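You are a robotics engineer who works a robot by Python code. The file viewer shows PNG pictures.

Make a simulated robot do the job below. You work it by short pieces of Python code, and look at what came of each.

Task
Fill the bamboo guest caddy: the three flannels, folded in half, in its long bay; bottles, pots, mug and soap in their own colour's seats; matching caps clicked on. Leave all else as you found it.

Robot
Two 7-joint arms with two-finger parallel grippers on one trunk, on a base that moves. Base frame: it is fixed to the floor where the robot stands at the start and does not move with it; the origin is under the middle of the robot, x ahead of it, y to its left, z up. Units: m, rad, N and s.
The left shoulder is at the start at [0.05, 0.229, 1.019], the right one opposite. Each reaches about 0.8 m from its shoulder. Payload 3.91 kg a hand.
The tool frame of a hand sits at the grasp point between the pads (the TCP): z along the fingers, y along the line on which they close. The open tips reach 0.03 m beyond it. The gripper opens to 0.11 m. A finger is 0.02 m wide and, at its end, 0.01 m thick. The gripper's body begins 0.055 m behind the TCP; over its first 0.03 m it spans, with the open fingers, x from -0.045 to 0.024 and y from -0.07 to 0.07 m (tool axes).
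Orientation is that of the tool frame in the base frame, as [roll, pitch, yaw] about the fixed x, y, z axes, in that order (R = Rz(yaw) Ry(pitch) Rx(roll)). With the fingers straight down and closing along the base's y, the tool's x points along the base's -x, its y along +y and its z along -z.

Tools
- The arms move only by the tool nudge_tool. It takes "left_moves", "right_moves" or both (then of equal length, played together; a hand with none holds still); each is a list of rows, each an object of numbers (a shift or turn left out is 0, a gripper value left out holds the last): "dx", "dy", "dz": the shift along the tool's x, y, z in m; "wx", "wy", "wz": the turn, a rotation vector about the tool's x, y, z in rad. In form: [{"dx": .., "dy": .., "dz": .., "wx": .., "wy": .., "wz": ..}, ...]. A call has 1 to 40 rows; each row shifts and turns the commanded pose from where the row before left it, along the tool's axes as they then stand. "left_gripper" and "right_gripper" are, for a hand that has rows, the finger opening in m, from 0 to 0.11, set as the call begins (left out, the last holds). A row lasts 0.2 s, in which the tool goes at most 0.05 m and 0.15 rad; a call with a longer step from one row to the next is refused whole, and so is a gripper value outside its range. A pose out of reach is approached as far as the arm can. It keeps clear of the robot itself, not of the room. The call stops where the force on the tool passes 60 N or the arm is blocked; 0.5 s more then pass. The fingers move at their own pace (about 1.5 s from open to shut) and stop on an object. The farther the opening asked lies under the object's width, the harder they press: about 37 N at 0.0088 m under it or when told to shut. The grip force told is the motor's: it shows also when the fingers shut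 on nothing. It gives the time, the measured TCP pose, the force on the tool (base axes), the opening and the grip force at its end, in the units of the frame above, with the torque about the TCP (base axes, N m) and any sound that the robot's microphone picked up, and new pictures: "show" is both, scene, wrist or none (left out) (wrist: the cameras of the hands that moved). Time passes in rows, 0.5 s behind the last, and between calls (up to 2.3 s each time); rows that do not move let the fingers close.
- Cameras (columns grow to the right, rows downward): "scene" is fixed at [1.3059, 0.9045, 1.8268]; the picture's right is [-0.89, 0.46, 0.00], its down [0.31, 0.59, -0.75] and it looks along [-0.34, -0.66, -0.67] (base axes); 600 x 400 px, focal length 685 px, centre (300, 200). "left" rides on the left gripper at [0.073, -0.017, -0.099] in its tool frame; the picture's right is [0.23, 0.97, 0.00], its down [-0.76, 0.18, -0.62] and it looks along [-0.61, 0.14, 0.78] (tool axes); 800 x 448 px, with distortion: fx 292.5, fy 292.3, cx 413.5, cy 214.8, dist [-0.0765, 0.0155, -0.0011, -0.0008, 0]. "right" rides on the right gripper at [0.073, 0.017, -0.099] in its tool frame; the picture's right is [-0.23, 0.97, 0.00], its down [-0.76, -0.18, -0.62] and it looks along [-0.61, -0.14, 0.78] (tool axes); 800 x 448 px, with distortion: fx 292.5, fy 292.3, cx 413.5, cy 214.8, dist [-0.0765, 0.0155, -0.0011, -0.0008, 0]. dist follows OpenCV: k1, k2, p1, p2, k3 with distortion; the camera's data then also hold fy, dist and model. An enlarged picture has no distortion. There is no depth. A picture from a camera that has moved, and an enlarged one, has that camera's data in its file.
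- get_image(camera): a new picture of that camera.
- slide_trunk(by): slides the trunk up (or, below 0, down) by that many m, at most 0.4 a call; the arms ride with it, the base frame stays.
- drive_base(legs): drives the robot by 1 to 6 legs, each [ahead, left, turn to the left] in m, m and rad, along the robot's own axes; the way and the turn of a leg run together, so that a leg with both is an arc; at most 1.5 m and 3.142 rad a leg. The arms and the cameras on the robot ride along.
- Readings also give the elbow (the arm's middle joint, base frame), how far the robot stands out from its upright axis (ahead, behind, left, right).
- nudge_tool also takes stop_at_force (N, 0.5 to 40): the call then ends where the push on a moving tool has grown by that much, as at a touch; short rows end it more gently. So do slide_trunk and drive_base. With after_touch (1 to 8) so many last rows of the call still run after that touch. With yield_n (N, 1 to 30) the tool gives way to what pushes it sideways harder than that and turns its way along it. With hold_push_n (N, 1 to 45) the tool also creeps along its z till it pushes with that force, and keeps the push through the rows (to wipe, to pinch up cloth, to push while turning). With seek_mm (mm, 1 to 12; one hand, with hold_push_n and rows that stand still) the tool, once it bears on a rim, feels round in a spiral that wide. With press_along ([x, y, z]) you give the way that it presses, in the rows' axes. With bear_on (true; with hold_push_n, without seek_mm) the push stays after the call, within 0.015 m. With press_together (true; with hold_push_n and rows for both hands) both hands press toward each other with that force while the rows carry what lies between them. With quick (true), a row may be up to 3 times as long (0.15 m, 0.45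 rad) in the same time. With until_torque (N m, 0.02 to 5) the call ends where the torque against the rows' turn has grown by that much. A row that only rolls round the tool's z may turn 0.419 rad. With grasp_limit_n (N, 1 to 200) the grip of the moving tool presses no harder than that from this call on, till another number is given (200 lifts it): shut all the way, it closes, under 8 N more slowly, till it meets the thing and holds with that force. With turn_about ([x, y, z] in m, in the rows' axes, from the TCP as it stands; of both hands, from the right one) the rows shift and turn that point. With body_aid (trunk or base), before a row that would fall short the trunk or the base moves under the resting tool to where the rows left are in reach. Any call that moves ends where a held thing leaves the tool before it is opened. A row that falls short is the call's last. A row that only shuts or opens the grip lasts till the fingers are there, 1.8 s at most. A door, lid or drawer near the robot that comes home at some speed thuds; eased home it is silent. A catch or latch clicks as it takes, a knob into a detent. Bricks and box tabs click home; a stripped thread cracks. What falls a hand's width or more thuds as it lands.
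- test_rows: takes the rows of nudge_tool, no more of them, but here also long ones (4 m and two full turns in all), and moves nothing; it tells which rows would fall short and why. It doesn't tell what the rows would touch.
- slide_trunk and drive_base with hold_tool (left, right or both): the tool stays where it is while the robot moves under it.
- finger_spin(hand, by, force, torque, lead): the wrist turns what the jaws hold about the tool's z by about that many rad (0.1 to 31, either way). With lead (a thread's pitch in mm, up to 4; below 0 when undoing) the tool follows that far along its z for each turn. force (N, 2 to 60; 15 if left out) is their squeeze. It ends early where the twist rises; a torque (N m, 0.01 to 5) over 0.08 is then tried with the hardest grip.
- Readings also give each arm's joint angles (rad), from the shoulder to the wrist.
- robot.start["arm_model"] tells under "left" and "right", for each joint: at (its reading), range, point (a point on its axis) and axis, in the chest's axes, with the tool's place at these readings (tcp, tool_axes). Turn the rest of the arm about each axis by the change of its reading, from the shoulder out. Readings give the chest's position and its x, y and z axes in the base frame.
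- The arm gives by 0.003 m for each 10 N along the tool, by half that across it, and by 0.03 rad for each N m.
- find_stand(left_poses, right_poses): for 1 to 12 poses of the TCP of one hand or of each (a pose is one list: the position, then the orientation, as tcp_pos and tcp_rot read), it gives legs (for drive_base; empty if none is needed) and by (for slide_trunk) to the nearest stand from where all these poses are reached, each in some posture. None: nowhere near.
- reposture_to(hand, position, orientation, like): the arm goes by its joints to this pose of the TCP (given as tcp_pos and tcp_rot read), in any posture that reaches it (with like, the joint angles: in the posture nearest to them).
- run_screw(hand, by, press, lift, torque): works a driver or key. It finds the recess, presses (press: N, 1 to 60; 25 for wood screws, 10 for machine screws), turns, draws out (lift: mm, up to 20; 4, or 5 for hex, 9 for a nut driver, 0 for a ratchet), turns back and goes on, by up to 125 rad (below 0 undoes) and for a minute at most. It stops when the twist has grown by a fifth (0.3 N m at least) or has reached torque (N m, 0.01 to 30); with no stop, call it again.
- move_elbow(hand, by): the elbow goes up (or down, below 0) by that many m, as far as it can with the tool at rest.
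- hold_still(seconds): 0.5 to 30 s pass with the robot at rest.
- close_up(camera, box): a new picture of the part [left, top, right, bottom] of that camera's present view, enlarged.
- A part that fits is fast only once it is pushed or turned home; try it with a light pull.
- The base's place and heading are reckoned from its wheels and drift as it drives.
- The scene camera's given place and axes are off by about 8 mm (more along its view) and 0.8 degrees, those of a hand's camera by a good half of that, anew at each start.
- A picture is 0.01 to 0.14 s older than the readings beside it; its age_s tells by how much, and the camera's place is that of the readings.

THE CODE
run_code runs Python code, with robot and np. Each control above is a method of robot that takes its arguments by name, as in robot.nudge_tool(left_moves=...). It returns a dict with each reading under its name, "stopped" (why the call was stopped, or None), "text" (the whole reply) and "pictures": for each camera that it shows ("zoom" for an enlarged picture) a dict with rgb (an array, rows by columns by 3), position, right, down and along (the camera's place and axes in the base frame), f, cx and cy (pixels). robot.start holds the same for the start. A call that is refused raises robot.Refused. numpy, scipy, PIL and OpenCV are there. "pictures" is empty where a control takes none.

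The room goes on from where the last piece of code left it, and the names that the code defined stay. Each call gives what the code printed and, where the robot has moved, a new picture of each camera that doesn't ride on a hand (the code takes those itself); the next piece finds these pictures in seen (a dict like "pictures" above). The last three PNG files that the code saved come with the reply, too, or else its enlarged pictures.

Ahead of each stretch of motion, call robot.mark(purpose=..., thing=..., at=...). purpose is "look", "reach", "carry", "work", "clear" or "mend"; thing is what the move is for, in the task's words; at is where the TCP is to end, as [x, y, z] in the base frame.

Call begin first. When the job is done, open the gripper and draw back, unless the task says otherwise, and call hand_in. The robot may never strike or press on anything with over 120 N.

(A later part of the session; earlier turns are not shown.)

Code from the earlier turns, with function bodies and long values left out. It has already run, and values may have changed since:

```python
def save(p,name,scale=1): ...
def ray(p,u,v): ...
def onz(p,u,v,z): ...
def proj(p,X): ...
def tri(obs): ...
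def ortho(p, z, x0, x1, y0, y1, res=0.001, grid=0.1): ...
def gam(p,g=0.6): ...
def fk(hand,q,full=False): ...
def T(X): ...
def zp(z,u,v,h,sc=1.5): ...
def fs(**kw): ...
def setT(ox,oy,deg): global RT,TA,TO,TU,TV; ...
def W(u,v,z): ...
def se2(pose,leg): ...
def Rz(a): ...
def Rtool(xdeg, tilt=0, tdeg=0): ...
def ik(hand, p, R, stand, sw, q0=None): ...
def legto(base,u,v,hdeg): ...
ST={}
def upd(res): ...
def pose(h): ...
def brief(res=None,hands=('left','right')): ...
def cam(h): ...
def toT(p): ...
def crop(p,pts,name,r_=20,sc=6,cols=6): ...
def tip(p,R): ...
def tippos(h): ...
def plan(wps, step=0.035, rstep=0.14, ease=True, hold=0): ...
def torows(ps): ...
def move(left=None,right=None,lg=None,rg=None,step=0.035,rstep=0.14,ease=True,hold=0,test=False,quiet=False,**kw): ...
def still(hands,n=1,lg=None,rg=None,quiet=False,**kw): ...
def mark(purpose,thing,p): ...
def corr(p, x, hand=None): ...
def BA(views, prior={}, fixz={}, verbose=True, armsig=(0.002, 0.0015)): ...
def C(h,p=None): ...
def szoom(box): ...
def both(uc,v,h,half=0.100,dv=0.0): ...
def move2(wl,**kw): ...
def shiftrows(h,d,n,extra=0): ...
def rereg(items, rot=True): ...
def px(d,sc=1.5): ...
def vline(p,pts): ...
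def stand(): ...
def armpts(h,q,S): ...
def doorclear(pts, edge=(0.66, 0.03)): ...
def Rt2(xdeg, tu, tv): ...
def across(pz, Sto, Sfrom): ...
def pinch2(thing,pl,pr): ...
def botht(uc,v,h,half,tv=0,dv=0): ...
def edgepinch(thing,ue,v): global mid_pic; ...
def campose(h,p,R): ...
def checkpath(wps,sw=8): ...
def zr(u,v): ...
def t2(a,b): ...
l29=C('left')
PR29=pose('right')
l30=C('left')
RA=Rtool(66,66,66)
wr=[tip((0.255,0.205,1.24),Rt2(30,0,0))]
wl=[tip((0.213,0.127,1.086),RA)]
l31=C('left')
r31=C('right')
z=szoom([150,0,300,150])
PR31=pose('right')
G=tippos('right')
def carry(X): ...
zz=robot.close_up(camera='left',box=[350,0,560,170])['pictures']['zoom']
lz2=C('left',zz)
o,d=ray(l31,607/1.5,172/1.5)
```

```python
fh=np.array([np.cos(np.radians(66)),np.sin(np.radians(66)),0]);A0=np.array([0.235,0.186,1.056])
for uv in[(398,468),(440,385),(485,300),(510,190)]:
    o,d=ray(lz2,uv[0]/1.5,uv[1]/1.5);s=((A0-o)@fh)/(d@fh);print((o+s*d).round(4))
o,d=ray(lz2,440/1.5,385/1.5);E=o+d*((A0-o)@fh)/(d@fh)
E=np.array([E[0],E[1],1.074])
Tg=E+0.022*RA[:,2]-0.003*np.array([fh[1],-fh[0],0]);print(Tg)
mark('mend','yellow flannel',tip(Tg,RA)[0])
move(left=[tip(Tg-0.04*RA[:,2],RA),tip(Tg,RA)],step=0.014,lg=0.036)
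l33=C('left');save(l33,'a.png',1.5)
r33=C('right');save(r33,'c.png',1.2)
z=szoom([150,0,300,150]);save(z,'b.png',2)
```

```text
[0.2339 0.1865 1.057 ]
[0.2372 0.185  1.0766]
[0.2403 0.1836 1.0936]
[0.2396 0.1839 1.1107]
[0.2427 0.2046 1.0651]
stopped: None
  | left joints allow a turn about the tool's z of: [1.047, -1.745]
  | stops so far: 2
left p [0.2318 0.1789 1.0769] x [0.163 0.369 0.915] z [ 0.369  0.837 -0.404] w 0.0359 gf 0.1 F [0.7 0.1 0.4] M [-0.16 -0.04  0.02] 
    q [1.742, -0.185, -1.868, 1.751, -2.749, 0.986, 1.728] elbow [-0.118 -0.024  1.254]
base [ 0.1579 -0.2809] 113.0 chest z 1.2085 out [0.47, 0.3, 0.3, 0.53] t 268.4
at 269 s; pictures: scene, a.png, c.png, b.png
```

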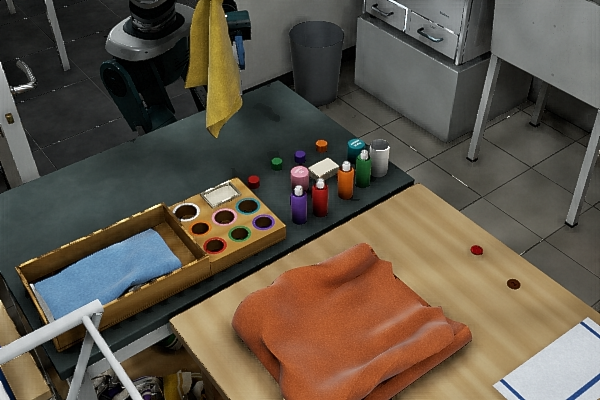

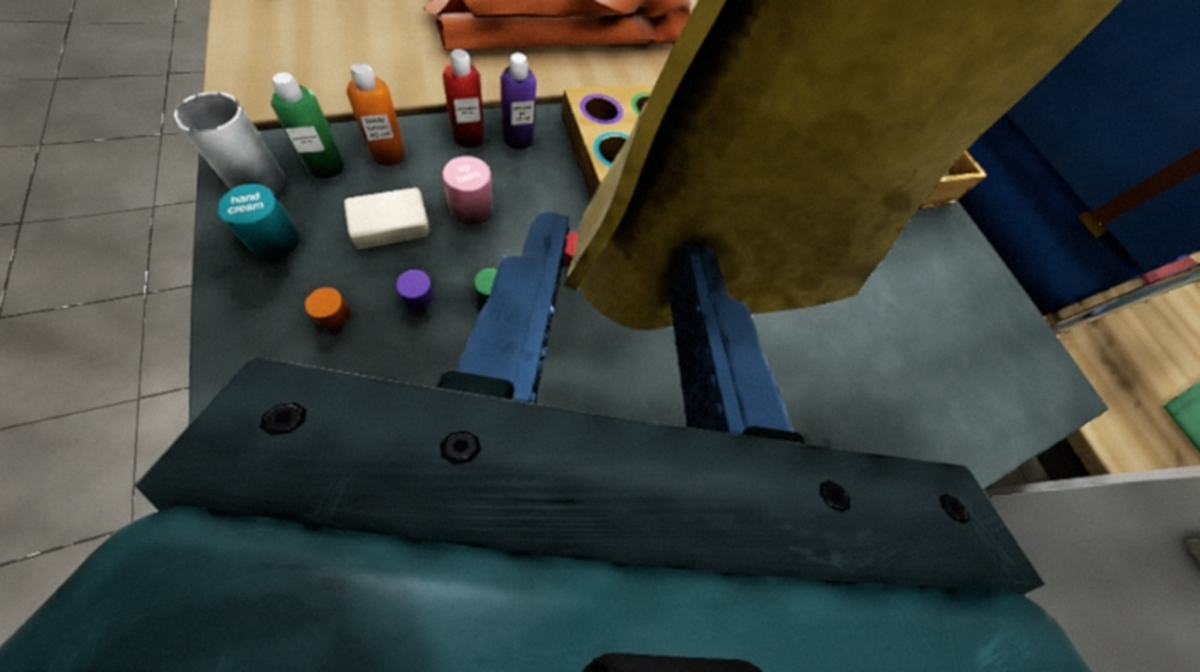

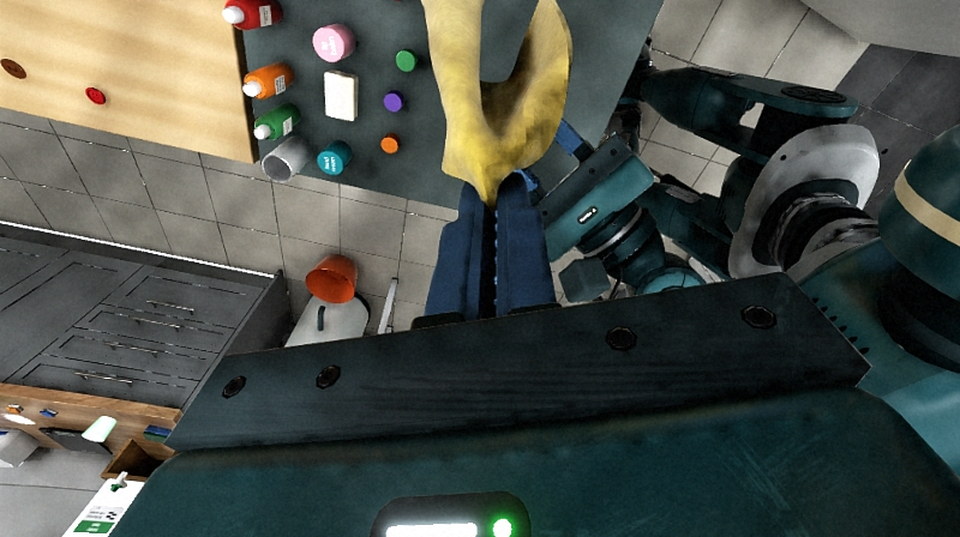

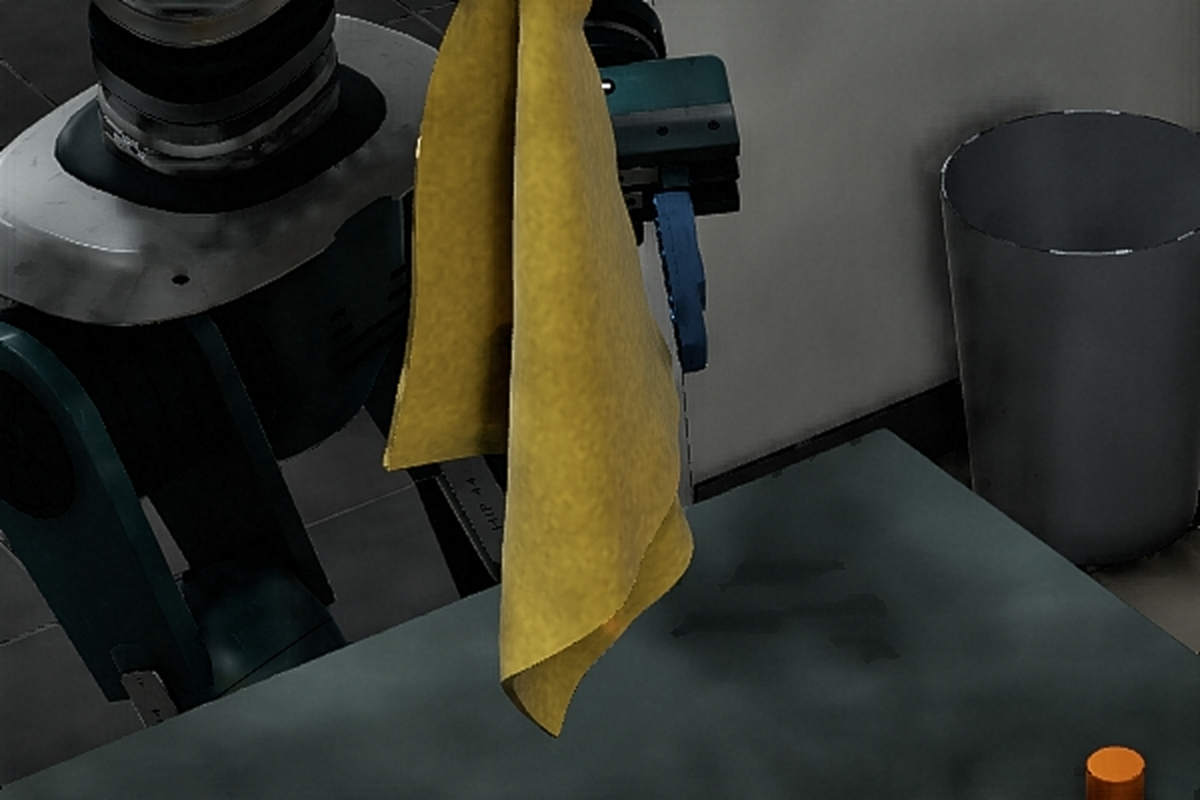

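```python
z6=szoom([200,20,275,130]);save(z6,'b.png',2)
l34=C('left');zz=robot.close_up(camera='left',box=[320,100,500,260])['pictures']['zoom'];save(gam(zz,0.6),'a.png',1.5);lz3=C('left',zz)
pL,RLn=pose('left')
o,d=ray(l33,572/1.5,285/1.5)
for s in np.arange(0.12,0.20,0.01):
    X=o+s*d;print(round(s,2),(RLn.T@(X-pL)).round(4),X.round(3),(proj(z6,X)*2).round())
for c in[(0.01,-0.018,0.03),(-0.01,-0.018,0.03),(0.01,0.018,0.03),(-0.01,0.018,0.03)]:
    X=pL+RLn@np.array(c);print(c,(proj(z6,X)*2).round(),(proj(lz3,X)*1.5).round())
```

```text
0.12 [ 0.0009 -0.0111  0.0038] [0.223 0.187 1.076] [577. 266.]
0.13 [-0.0047 -0.0109  0.0121] [0.226 0.192 1.068] [581. 301.]
0.14 [-0.0103 -0.0108  0.0204] [0.228 0.197 1.059] [585. 335.]
0.15 [-0.0158 -0.0106  0.0287] [0.23  0.201 1.051] [589. 369.]
0.16 [-0.0214 -0.0104  0.037 ] [0.232 0.206 1.042] [593. 403.]
0.17 [-0.027  -0.0102  0.0453] [0.235 0.211 1.034] [597. 437.]
0.18 [-0.0326 -0.01    0.0536] [0.237 0.216 1.025] [601. 471.]
0.19 [-0.0381 -0.0098  0.0619] [0.239 0.221 1.017] [605. 505.]
0.2 [-0.0437 -0.0096  0.0703] [0.242 0.225 1.009] [609. 539.]
(0.01, -0.018, 0.03) [613. 317.] [454. 170.]
(-0.01, -0.018, 0.03) [614. 358.] [429. 324.]
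(0.01, 0.018, 0.03) [490. 332.] [767. 238.]
(-0.01, 0.018, 0.03) [493. 373.] [718. 380.]
at 271 s; pictures: b.png, a.png
```

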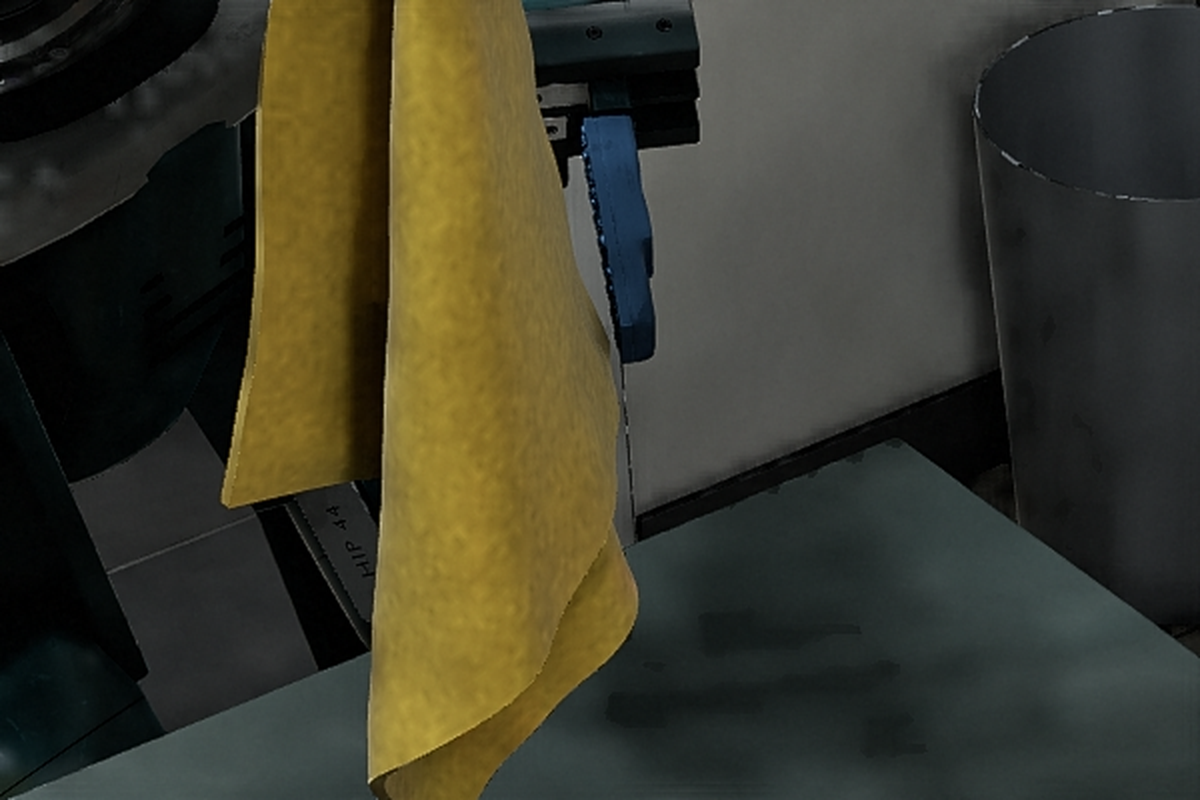

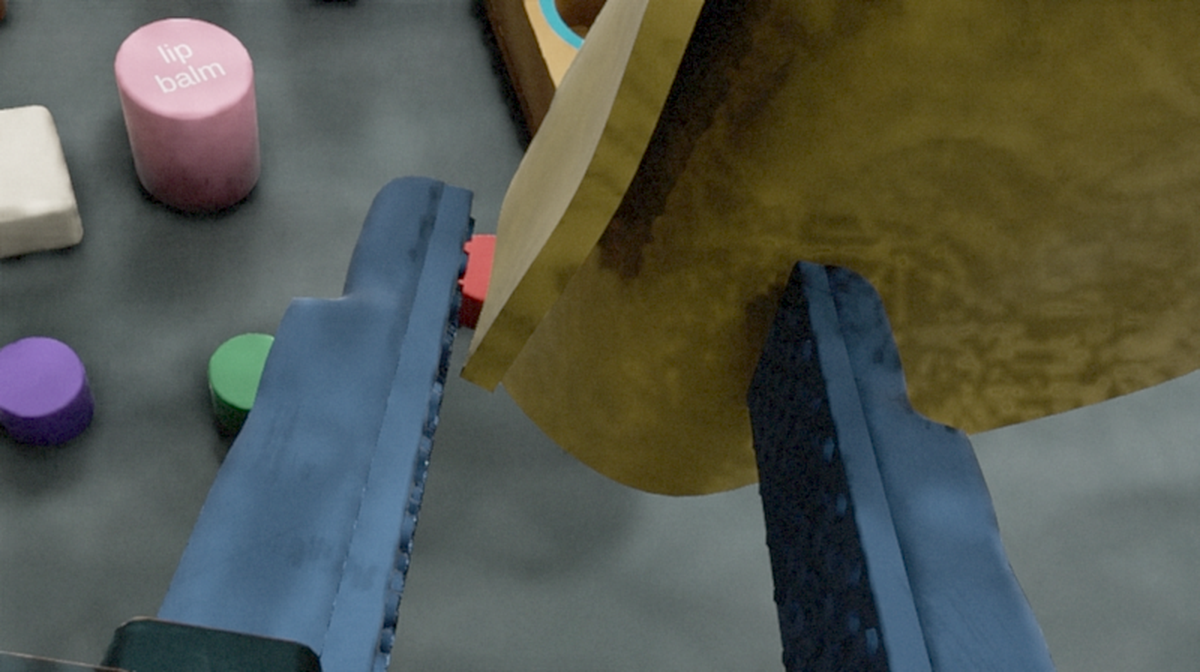

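```python
pL,RLn=pose('left')
p1=pL+RA@np.array([-0.003,-0.008,0.003]);p2=pL+RA@np.array([-0.008,-0.009,0.018])
mark('mend','yellow flannel',p2)
move(left=[(p1,RA),(p2,RA)],step=0.005,lg=0.02)
z6=szoom([200,20,275,130]);save(z6,'b.png',2)
zz=robot.close_up(camera='left',box=[320,100,500,260])['pictures']['zoom'];save(gam(zz,0.6),'a.png',1.5);lz3=C('left',zz)
```

```text
stopped: None
  | left joints allow a turn about the tool's z of: [1.047, -1.745]
  | stops so far: 2
left p [0.2287 0.195  1.063 ] x [0.168 0.37  0.914] z [ 0.375  0.833 -0.407] w 0.02 gf 0.1 F [ 0.8 -0.   0.9] M [-0.2   0.    0.03] 
    q [1.712, -0.188, -1.901, 1.688, -2.779, 0.925, 1.726] elbow [-0.118 -0.022  1.246]
base [ 0.1579 -0.2808] 113.0 chest z 1.2103 out [0.47, 0.3, 0.3, 0.53] t 272.2
at 273 s; pictures: scene, b.png, a.png
```

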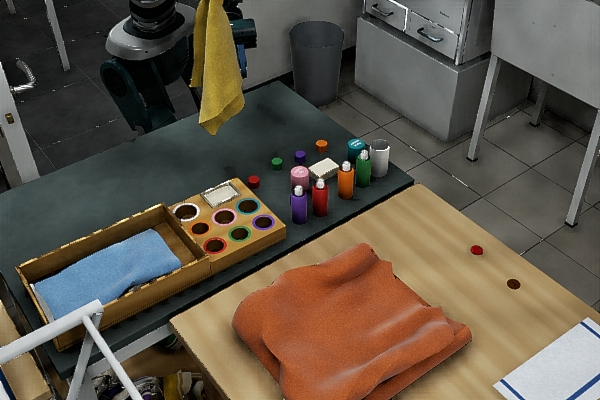

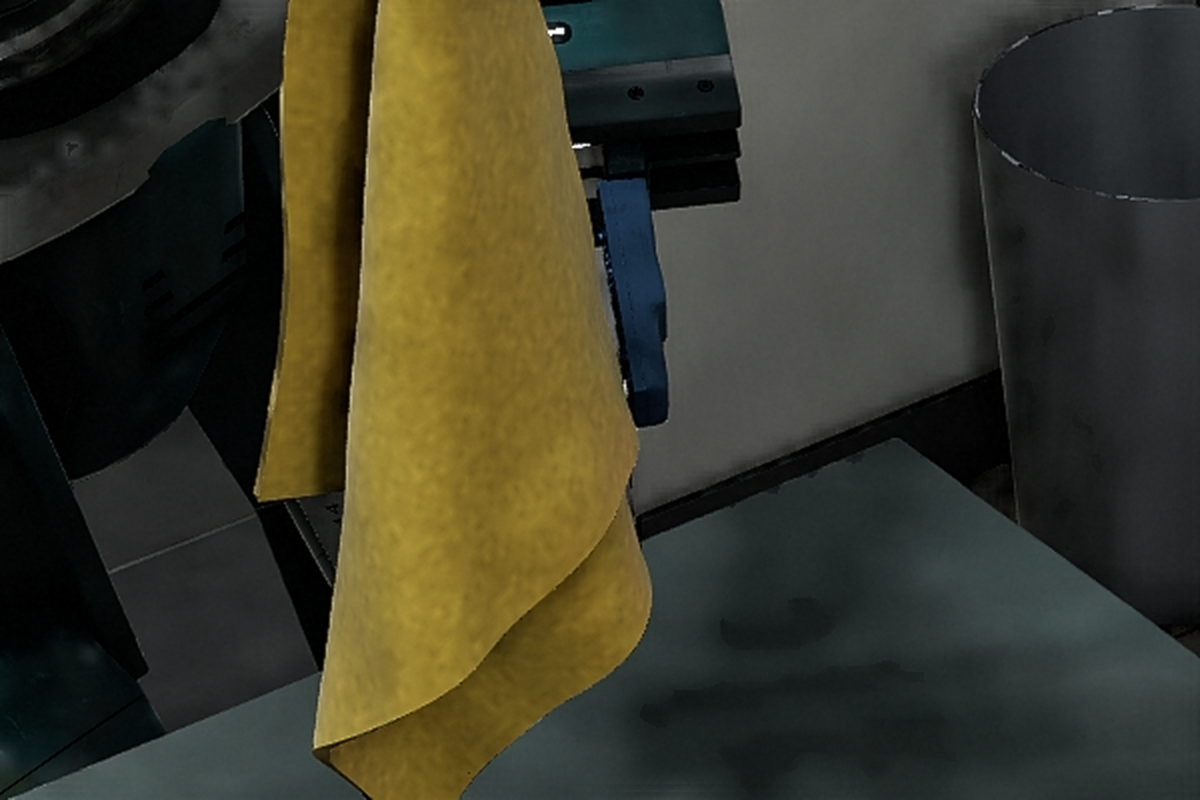

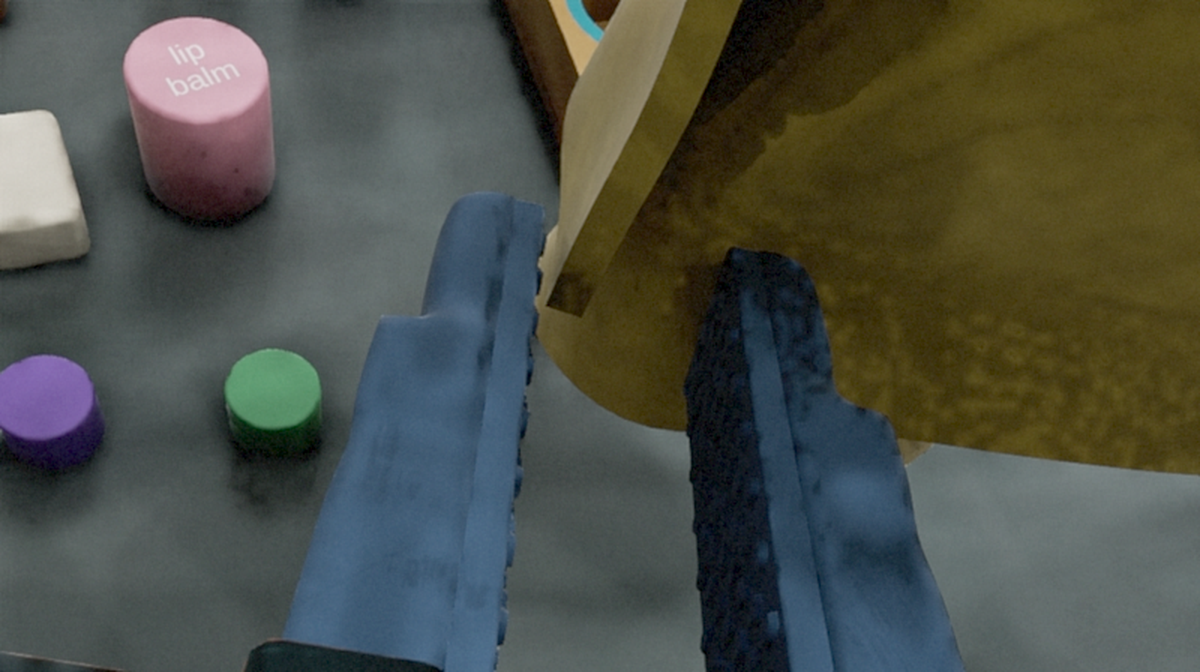

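```python
pL,RLn=pose('left')
p2=pL+RA@np.array([0.001,-0.003,0.004])
mark('mend','yellow flannel',p2)
move(left=[(p2,RA)],step=0.003,lg=0.0,hold=2)
z6=szoom([200,20,275,130]);save(z6,'b.png',2)
zz=robot.close_up(camera='left',box=[320,100,500,260])['pictures']['zoom'];save(gam(zz,0.6),'a.png',1.5);lz3=C('left',zz)
```

```text
stopped: None
  | left joints allow a turn about the tool's z of: [1.047, -1.745]
  | stops so far: 2
left p [0.2277 0.2    1.0621] x [0.166 0.371 0.914] z [ 0.37   0.835 -0.407] w 0.0024 gf 16.6 F [1.  0.3 0.7] M [-0.2  -0.01  0.02] 
    q [1.707, -0.192, -1.901, 1.669, -2.777, 0.916, 1.721] elbow [-0.117 -0.022  1.245]
base [ 0.1579 -0.2809] 113.0 chest z 1.2103 out [0.47, 0.3, 0.3, 0.53] t 273.5
at 274 s; pictures: scene, b.png, a.png
```

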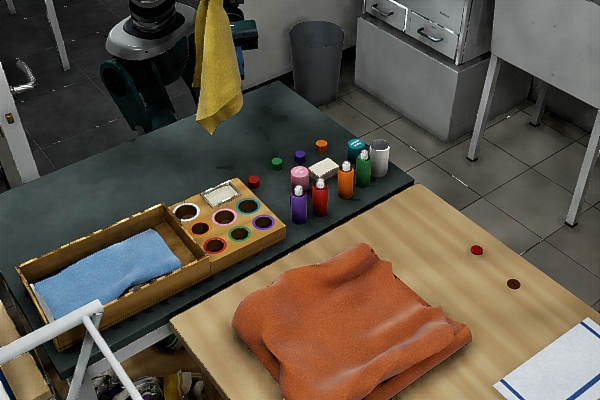

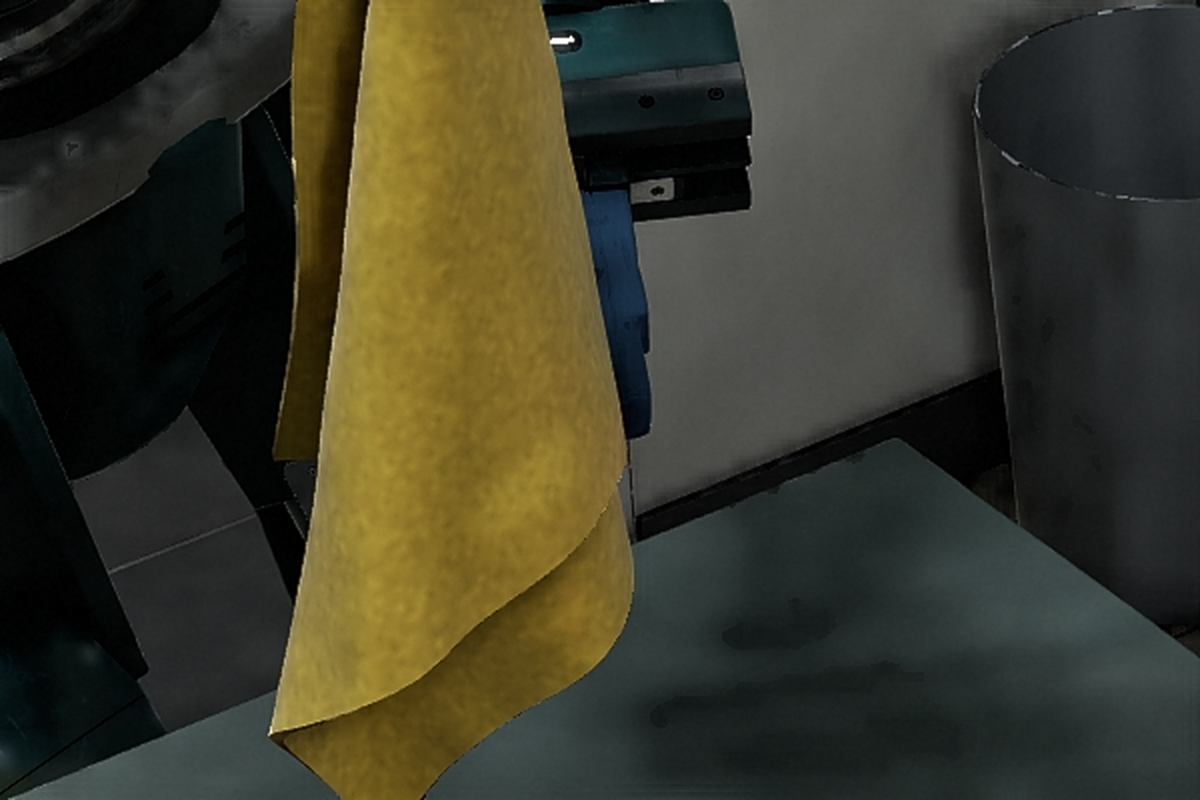

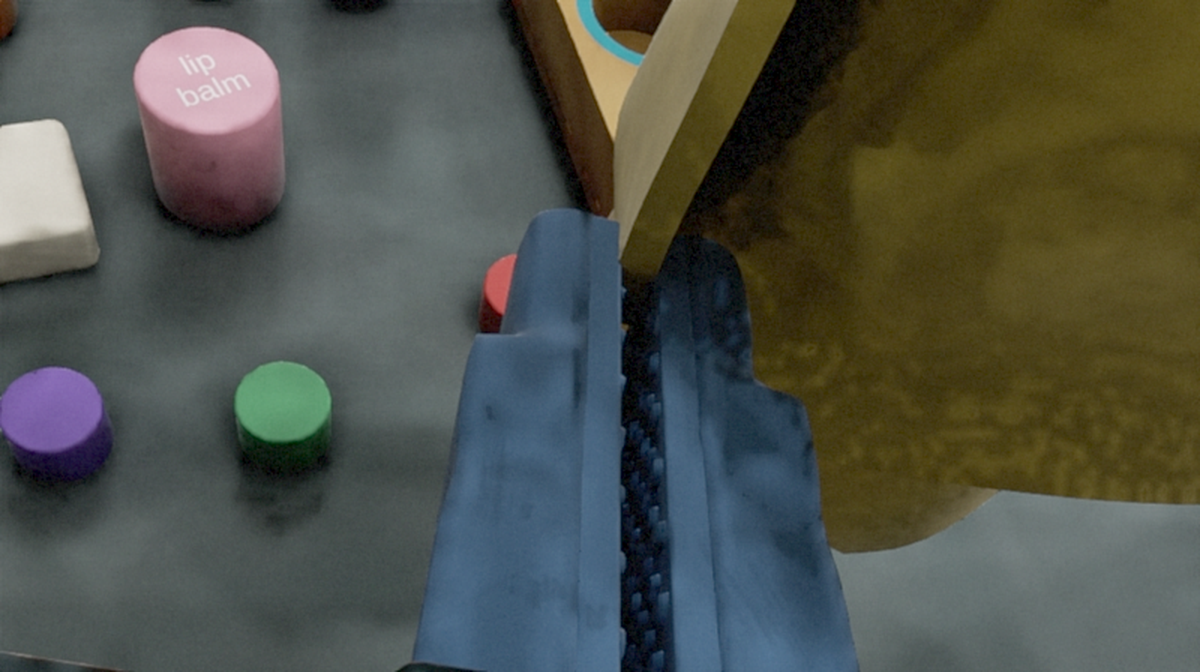

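```python
print(tippos('left'),tippos('right'),ST['left_width'])
wr=[tip((0.262,0.195,1.215),Rt2(48,-3,0)),tip((0.268,0.17,1.18),Rt2(70,-7,0)),tip((0.272,0.14,1.145),Rt2(88,-10,0))]
wl=[tip((0.172,0.185,1.065),Rtool(48,48,48)),tip((0.112,0.16,1.095),Rtool(26,24,26)),tip((0.088,0.14,1.14),Rtool(10,2,10))]
for a,b in zip(wl,wr): print(np.linalg.norm((a[0]+0.03*a[1][:,2])-(b[0]+0.03*b[1][:,2])).round(3))
print(checkpath(wr))
move(left=wl,right=wr,step=0.02,rstep=0.11,test=True)
```

```text
[0.2388 0.225  1.0499] [0.2551 0.2059 1.2403] 0.0024
0.175
0.178
0.184
[np.float64(0.161), np.float64(0.146), np.float64(0.124), np.float64(0.102), np.float64(0.079), np.float64(0.073)]
15 rows: every row is in reach
at 276 s; pictures: scene
```

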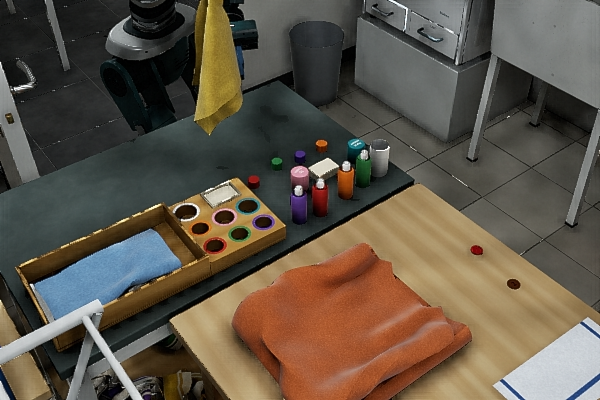

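```python
S=stand();q0=np.array(ST['right_joint angles'])
print('now',doorclear(armpts('right',q0,S),(0.657,0.012)))
for sw in (8,15,20,30):
    q,e,er,el=ik('right',*pose('right'),S,sw,q0);print(sw,el.round(3))
for P in[(0.23,0.14,1.145),(0.23,0.10,1.10),(0.23,0.14,1.05),(0.23,0.2,0.99),(0.23,0.12,0.92),(0.23,0.09,0.87),(0.23,0.12,0.87)]:
  o=[]
  for tu in(0,-6):
   for sw in(8,25):
    q,e,er,el=ik('right',*tip(P,Rt2(88,tu,0)),S,sw,q0);o.append((tu,sw,float(round(q[3],2)),round(float(doorclear(armpts('right',q,S),(0.657,0.012))),3)))
  print(P,o)
```

```text
now 0.15802344683194477
8 [0.508 0.072 1.363]
15 [0.506 0.057 1.384]
20 [0.504 0.046 1.399]
30 [0.494 0.024 1.426]
(0.23, 0.14, 1.145) [(0, 8, 2.06, 0.153), (0, 25, 2.06, 0.146), (-6, 8, 2.09, 0.128), (-6, 25, 2.09, 0.126)]
(0.23, 0.1, 1.1) [(0, 8, 2.26, 0.148), (0, 25, 2.26, 0.141), (-6, 8, 2.3, 0.12), (-6, 25, 2.3, 0.118)]
(0.23, 0.14, 1.05) [(0, 8, 2.18, 0.156), (0, 25, 2.18, 0.158), (-6, 8, 2.21, 0.13), (-6, 25, 2.21, 0.135)]
(0.23, 0.2, 0.99) [(0, 8, 1.98, 0.173), (0, 25, 1.98, 0.186), (-6, 8, 2.01, 0.151), (-6, 25, 2.01, 0.165)]
(0.23, 0.12, 0.92) [(0, 8, 2.24, 0.167), (0, 25, 2.24, 0.192), (-6, 8, 2.27, 0.14), (-6, 25, 2.27, 0.168)]
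(0.23, 0.09, 0.87) [(0, 8, 2.28, 0.173), (0, 25, 2.28, 0.209), (-6, 8, 2.31, 0.145), (-6, 25, 2.31, 0.183)]
(0.23, 0.12, 0.87) [(0, 8, 2.18, 0.172), (0, 25, 2.18, 0.205), (-6, 8, 2.21, 0.146), (-6, 25, 2.21, 0.182)]
at 276 s; pictures: none, as the robot has not moved
```

```python
wr=[tip((0.25,0.195,1.215),Rt2(48,-2,0)),tip((0.244,0.17,1.18),Rt2(70,-4,0)),tip((0.24,0.14,1.145),Rt2(88,-6,0))]
wl=[tip((0.16,0.185,1.065),Rtool(48,48,48)),tip((0.088,0.16,1.095),Rtool(26,26,26)),tip((0.056,0.14,1.14),Rtool(10,5,10))]
print(checkpath(wr))
mark('mend','yellow flannel',wl[-1][0])
move(left=wl,right=wr,step=0.02,rstep=0.11)
print(doorclear(armpts('right',ST['right_joint angles'],stand()),(0.657,0.012)))
l35=C('left');save(l35,'a.png',1.5)
r35=C('right');save(r35,'c.png',1.2)
z=szoom([180,0,400,170]);save(z,'b.png',2)
```

```text
[np.float64(0.161), np.float64(0.154), np.float64(0.144), np.float64(0.134), np.float64(0.121), np.float64(0.118)]
stopped: None
  | left joints allow a turn about the tool's z of: [2.443, -4.189]
  | right joints allow a turn about the tool's z of: [1.745, -4.538]
  | stops so far: 2
left p [0.0529 0.1399 1.1704] x [0.981 0.172 0.089] z [ 0.089  0.01  -0.996] w 0.0024 gf 16.1 F [ 0.6  0.2 -0.3] M [-0.04  0.09  0.02] 
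    q [2.03, 0.063, -1.686, 1.353, -1.056, 1.518, -0.532] elbow [-0.181 -0.071  1.344]
right p [0.2432 0.1402 1.1758] x [ 0.032  0.999 -0.005] z [-0.108 -0.001 -0.994] w 0.003 gf 36.7 F [ 0.   0.3 -0.4] M [-0.06 -0.   -0.07] 
    q [2.388, 1.094, -1.962, 2.1, -1.066, 1.588, 1.401] elbow [0.55  0.062 1.319]
base [ 0.1579 -0.2808] 113.0 chest z 1.2085 out [0.49, 0.3, 0.3, 0.56] t 280.2
0.11813582480489289
at 281 s; pictures: scene, a.png, c.png, b.png
```

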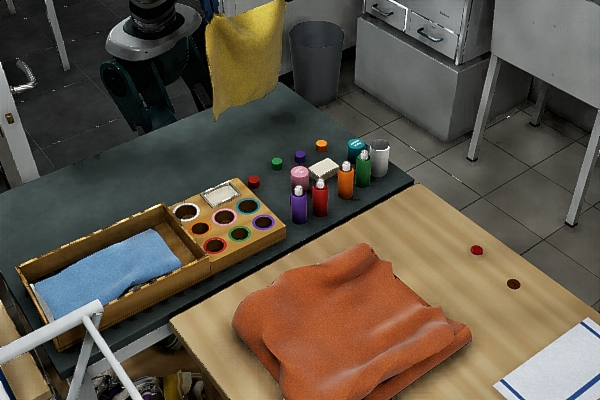

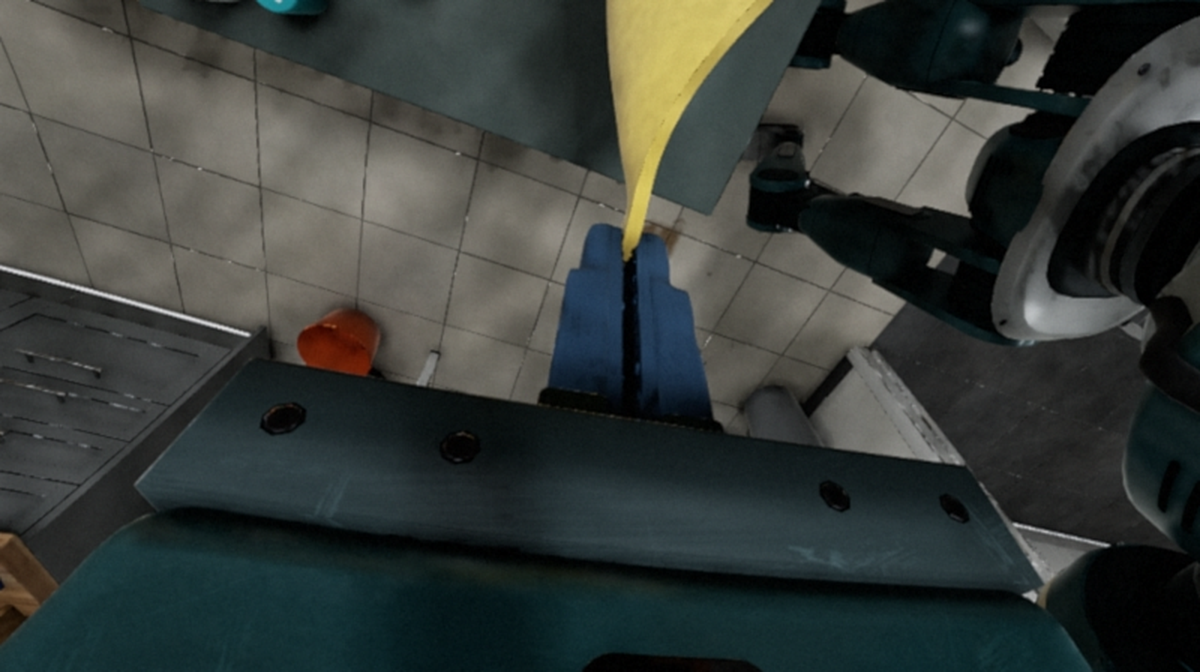

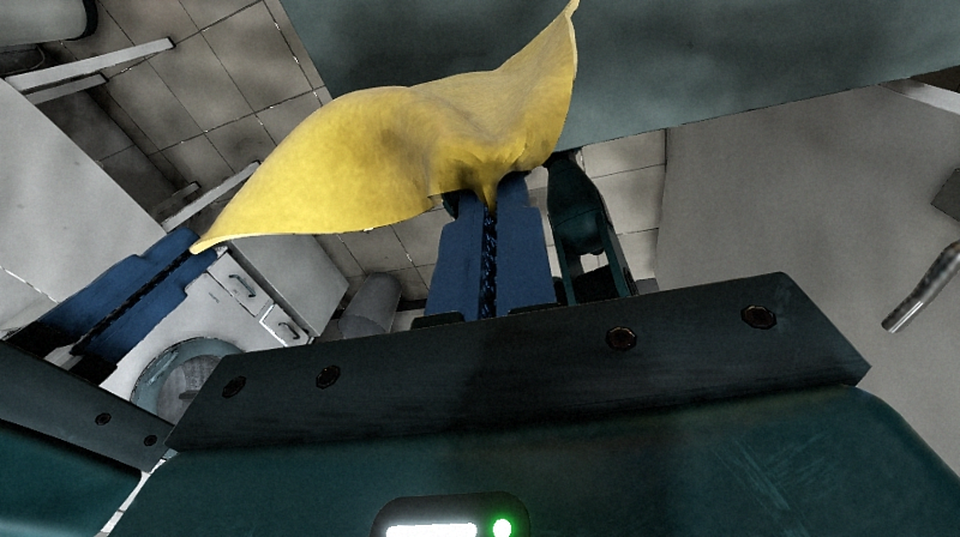

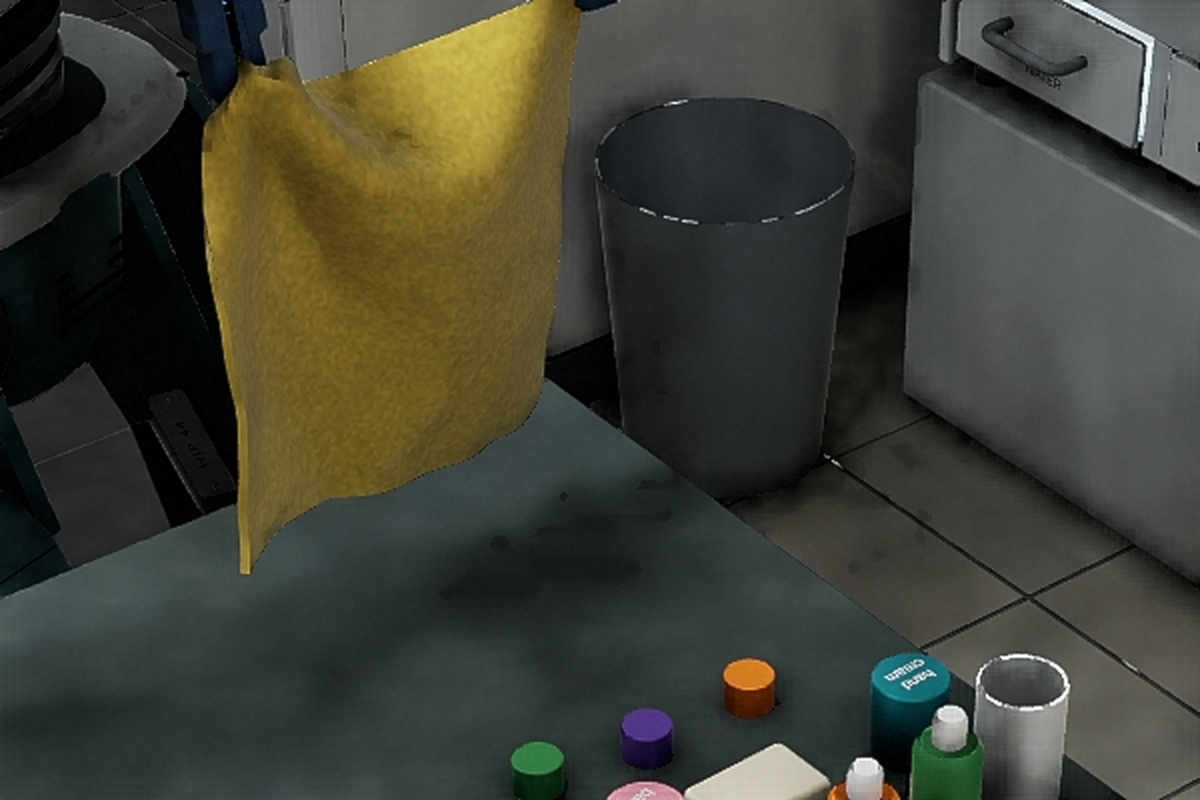

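```python
l36=C('left');r36=C('right');save(r36,'a.png',1.5)
z7=szoom([180,0,330,130]);save(z7,'b.png',2)
```

```text
at 284 s; pictures: a.png, b.png
```

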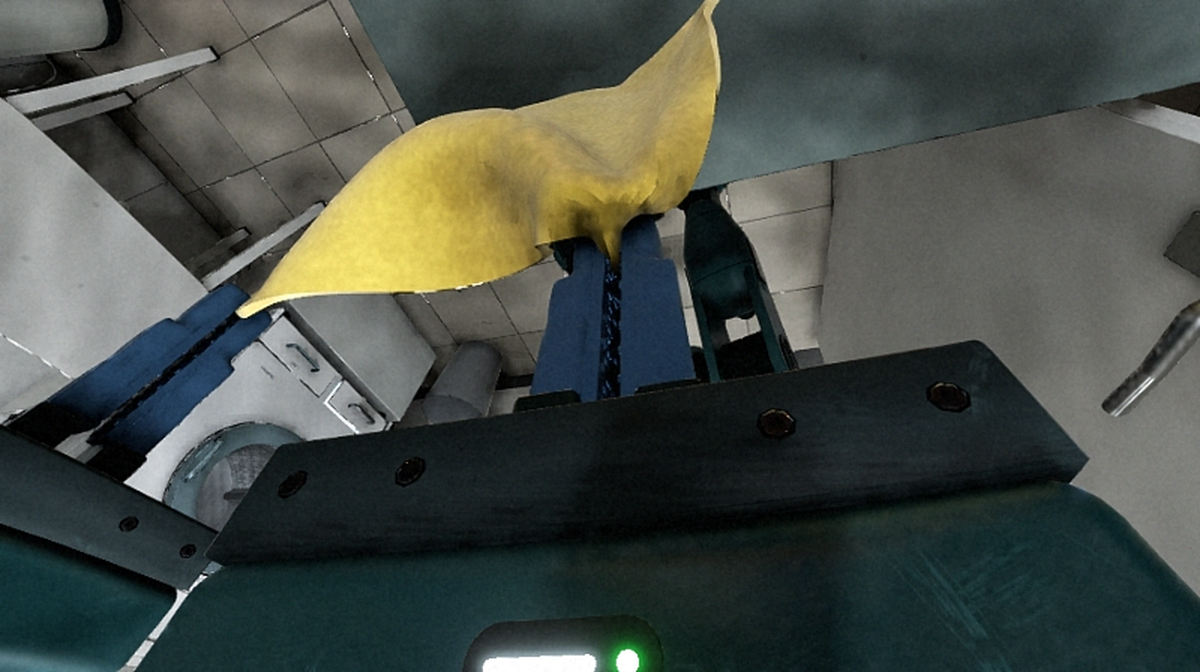

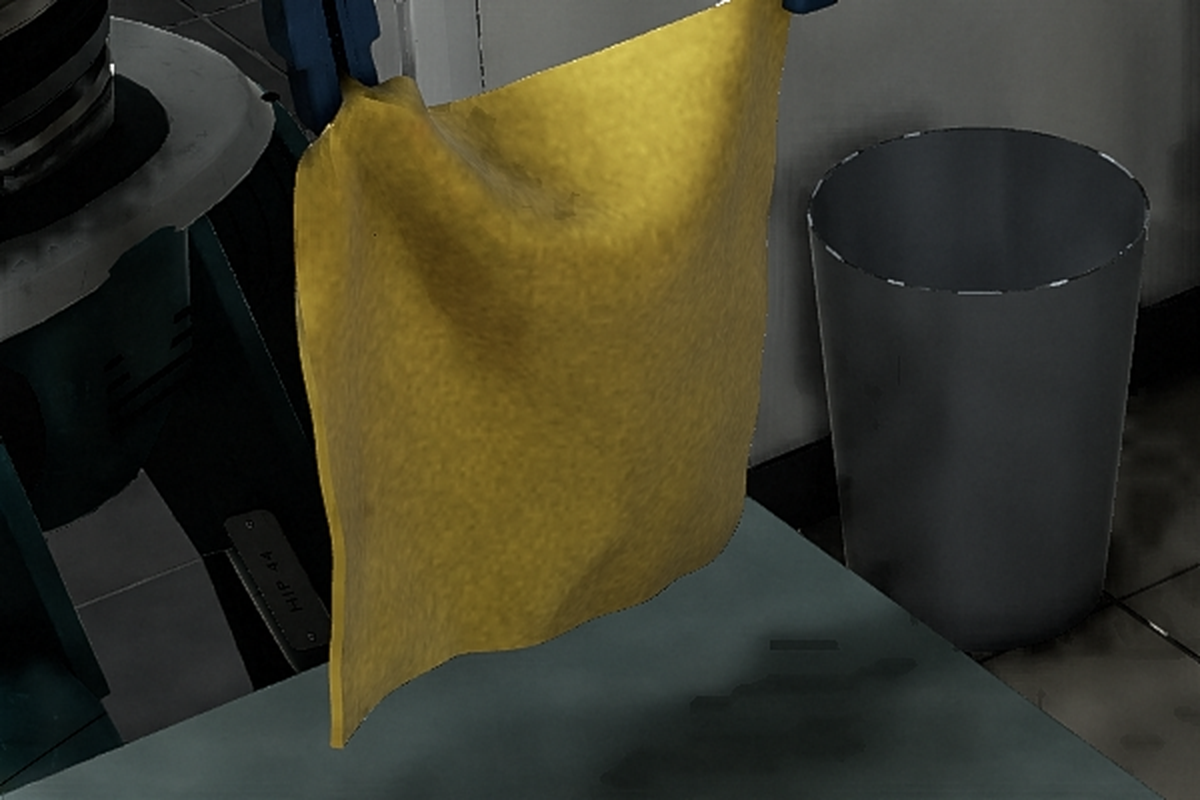

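```python
f_=lambda a,b: tri([(r36,a[0]/1.5,a[1]/1.5),(z7,b[0]/2,b[1]/2)])
print('C',f_((715,-2),(337,747)))
print('kink',f_((548,257),(430,110)));print('peak',f_((540,243),(412,78)));print('at right grip',f_((606,250),(350,85)))
print('bottom mid',f_((622,85),(455,657)),f_((515,110),(640,603)))
print(tippos('left'),tippos('right'),proj(r36,tippos('left'))*1.5,proj(z7,tippos('left'))*2,proj(z7,tippos('right'))*2)
for zz_ in(0.90,0.91,0.92): print(zz_,[onz(z7,a/2,b/2,zz_).round(3) for a,b in[(337,747),(455,657),(520,648),(640,603),(715,560),(742,520)]])
```

```text
C (array([0.2911, 0.1849, 0.9348]), [0.0016, 0.0016])
kink (array([0.2054, 0.1358, 1.1391]), [0.0021, 0.0021])
peak (array([0.2182, 0.1533, 1.1628]), [0.0002, 0.0002])
at right grip (array([0.2381, 0.1471, 1.1639]), [0.0007, 0.0007])
bottom mid (array([0.2186, 0.1473, 0.9243]), [0.0021, 0.0021]) (array([0.1337, 0.1494, 0.9181]), [0.0053, 0.0053])
[0.0556 0.1402 1.1405] [0.24   0.1401 1.146 ] [252.5854 307.7215] [786.9247  -5.8595] [342.6016 127.2601]
0.9 [array([0.271, 0.139, 0.9  ]), array([0.204, 0.115, 0.9  ]), array([0.18 , 0.125, 0.9  ]), array([0.126, 0.126, 0.9  ]), array([0.085, 0.119, 0.9  ]), array([0.06 , 0.101, 0.9  ])]
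0.91 [array([0.277, 0.152, 0.91 ]), array([0.211, 0.128, 0.91 ]), array([0.187, 0.138, 0.91 ]), array([0.133, 0.139, 0.91 ]), array([0.093, 0.132, 0.91 ]), array([0.068, 0.114, 0.91 ])]
0.92 [array([0.283, 0.165, 0.92 ]), array([0.218, 0.141, 0.92 ]), array([0.195, 0.151, 0.92 ]), array([0.141, 0.152, 0.92 ]), array([0.101, 0.145, 0.92 ]), array([0.077, 0.127, 0.92 ])]
at 284 s; pictures: none, as the robot has not moved
```

```python
RLf=lambda tv: Rt2(5,4,tv)
wl=[tip((0.050,0.11,1.12),RLf(0)),tip((0.046,0.075,1.10),RLf(0))]
wr=[tip((0.241,0.105,1.12),Rt2(76,-6,-12)),tip((0.243,0.068,1.098),Rt2(65,-6,-22))]
print(checkpath(wr))
mark('mend','yellow flannel',wr[-1][0])
move(left=wl,right=wr,step=0.012,rstep=0.07)
print(doorclear(armpts('right',ST['right_joint angles'],stand()),(0.657,0.012)))
r37=C('right');save(r37,'a.png',1.5)
z7=szoom([160,0,330,140]);save(z7,'b.png',2)
```

```text
[np.float64(0.117), np.float64(0.119), np.float64(0.119), np.float64(0.117), np.float64(0.117)]
stopped: None
  | left joints allow a turn about the tool's z of: [2.618, -4.189]
  | right joints allow a turn about the tool's z of: [1.396, -4.887]
  | stops so far: 2
left p [0.044  0.0756 1.1287] x [0.994 0.087 0.068] z [ 0.068 -0.001 -0.998] w 0.0024 gf 16.2 F [0.5 0.5 0.2] M [-0.07  0.08  0.01] 
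    q [2.028, 0.201, -1.721, 1.712, -1.098, 1.403, -0.438] elbow [-0.219 -0.089  1.342]
right p [0.2457 0.0787 1.1256] x [ 0.421  0.823 -0.381] z [-0.099 -0.376 -0.921] w 0.0027 gf 37.2 F [-0.3  0.1 -0.2] M [0.01 0.05 0.06] 
    q [2.302, 1.126, -2.079, 2.162, -0.836, 1.531, 1.803] elbow [0.554 0.068 1.301]
base [ 0.1579 -0.2808] 113.0 chest z 1.2089 out [0.44, 0.3, 0.32, 0.57] t 286.1
0.11728901892743958
at 287 s; pictures: scene, a.png, b.png
```

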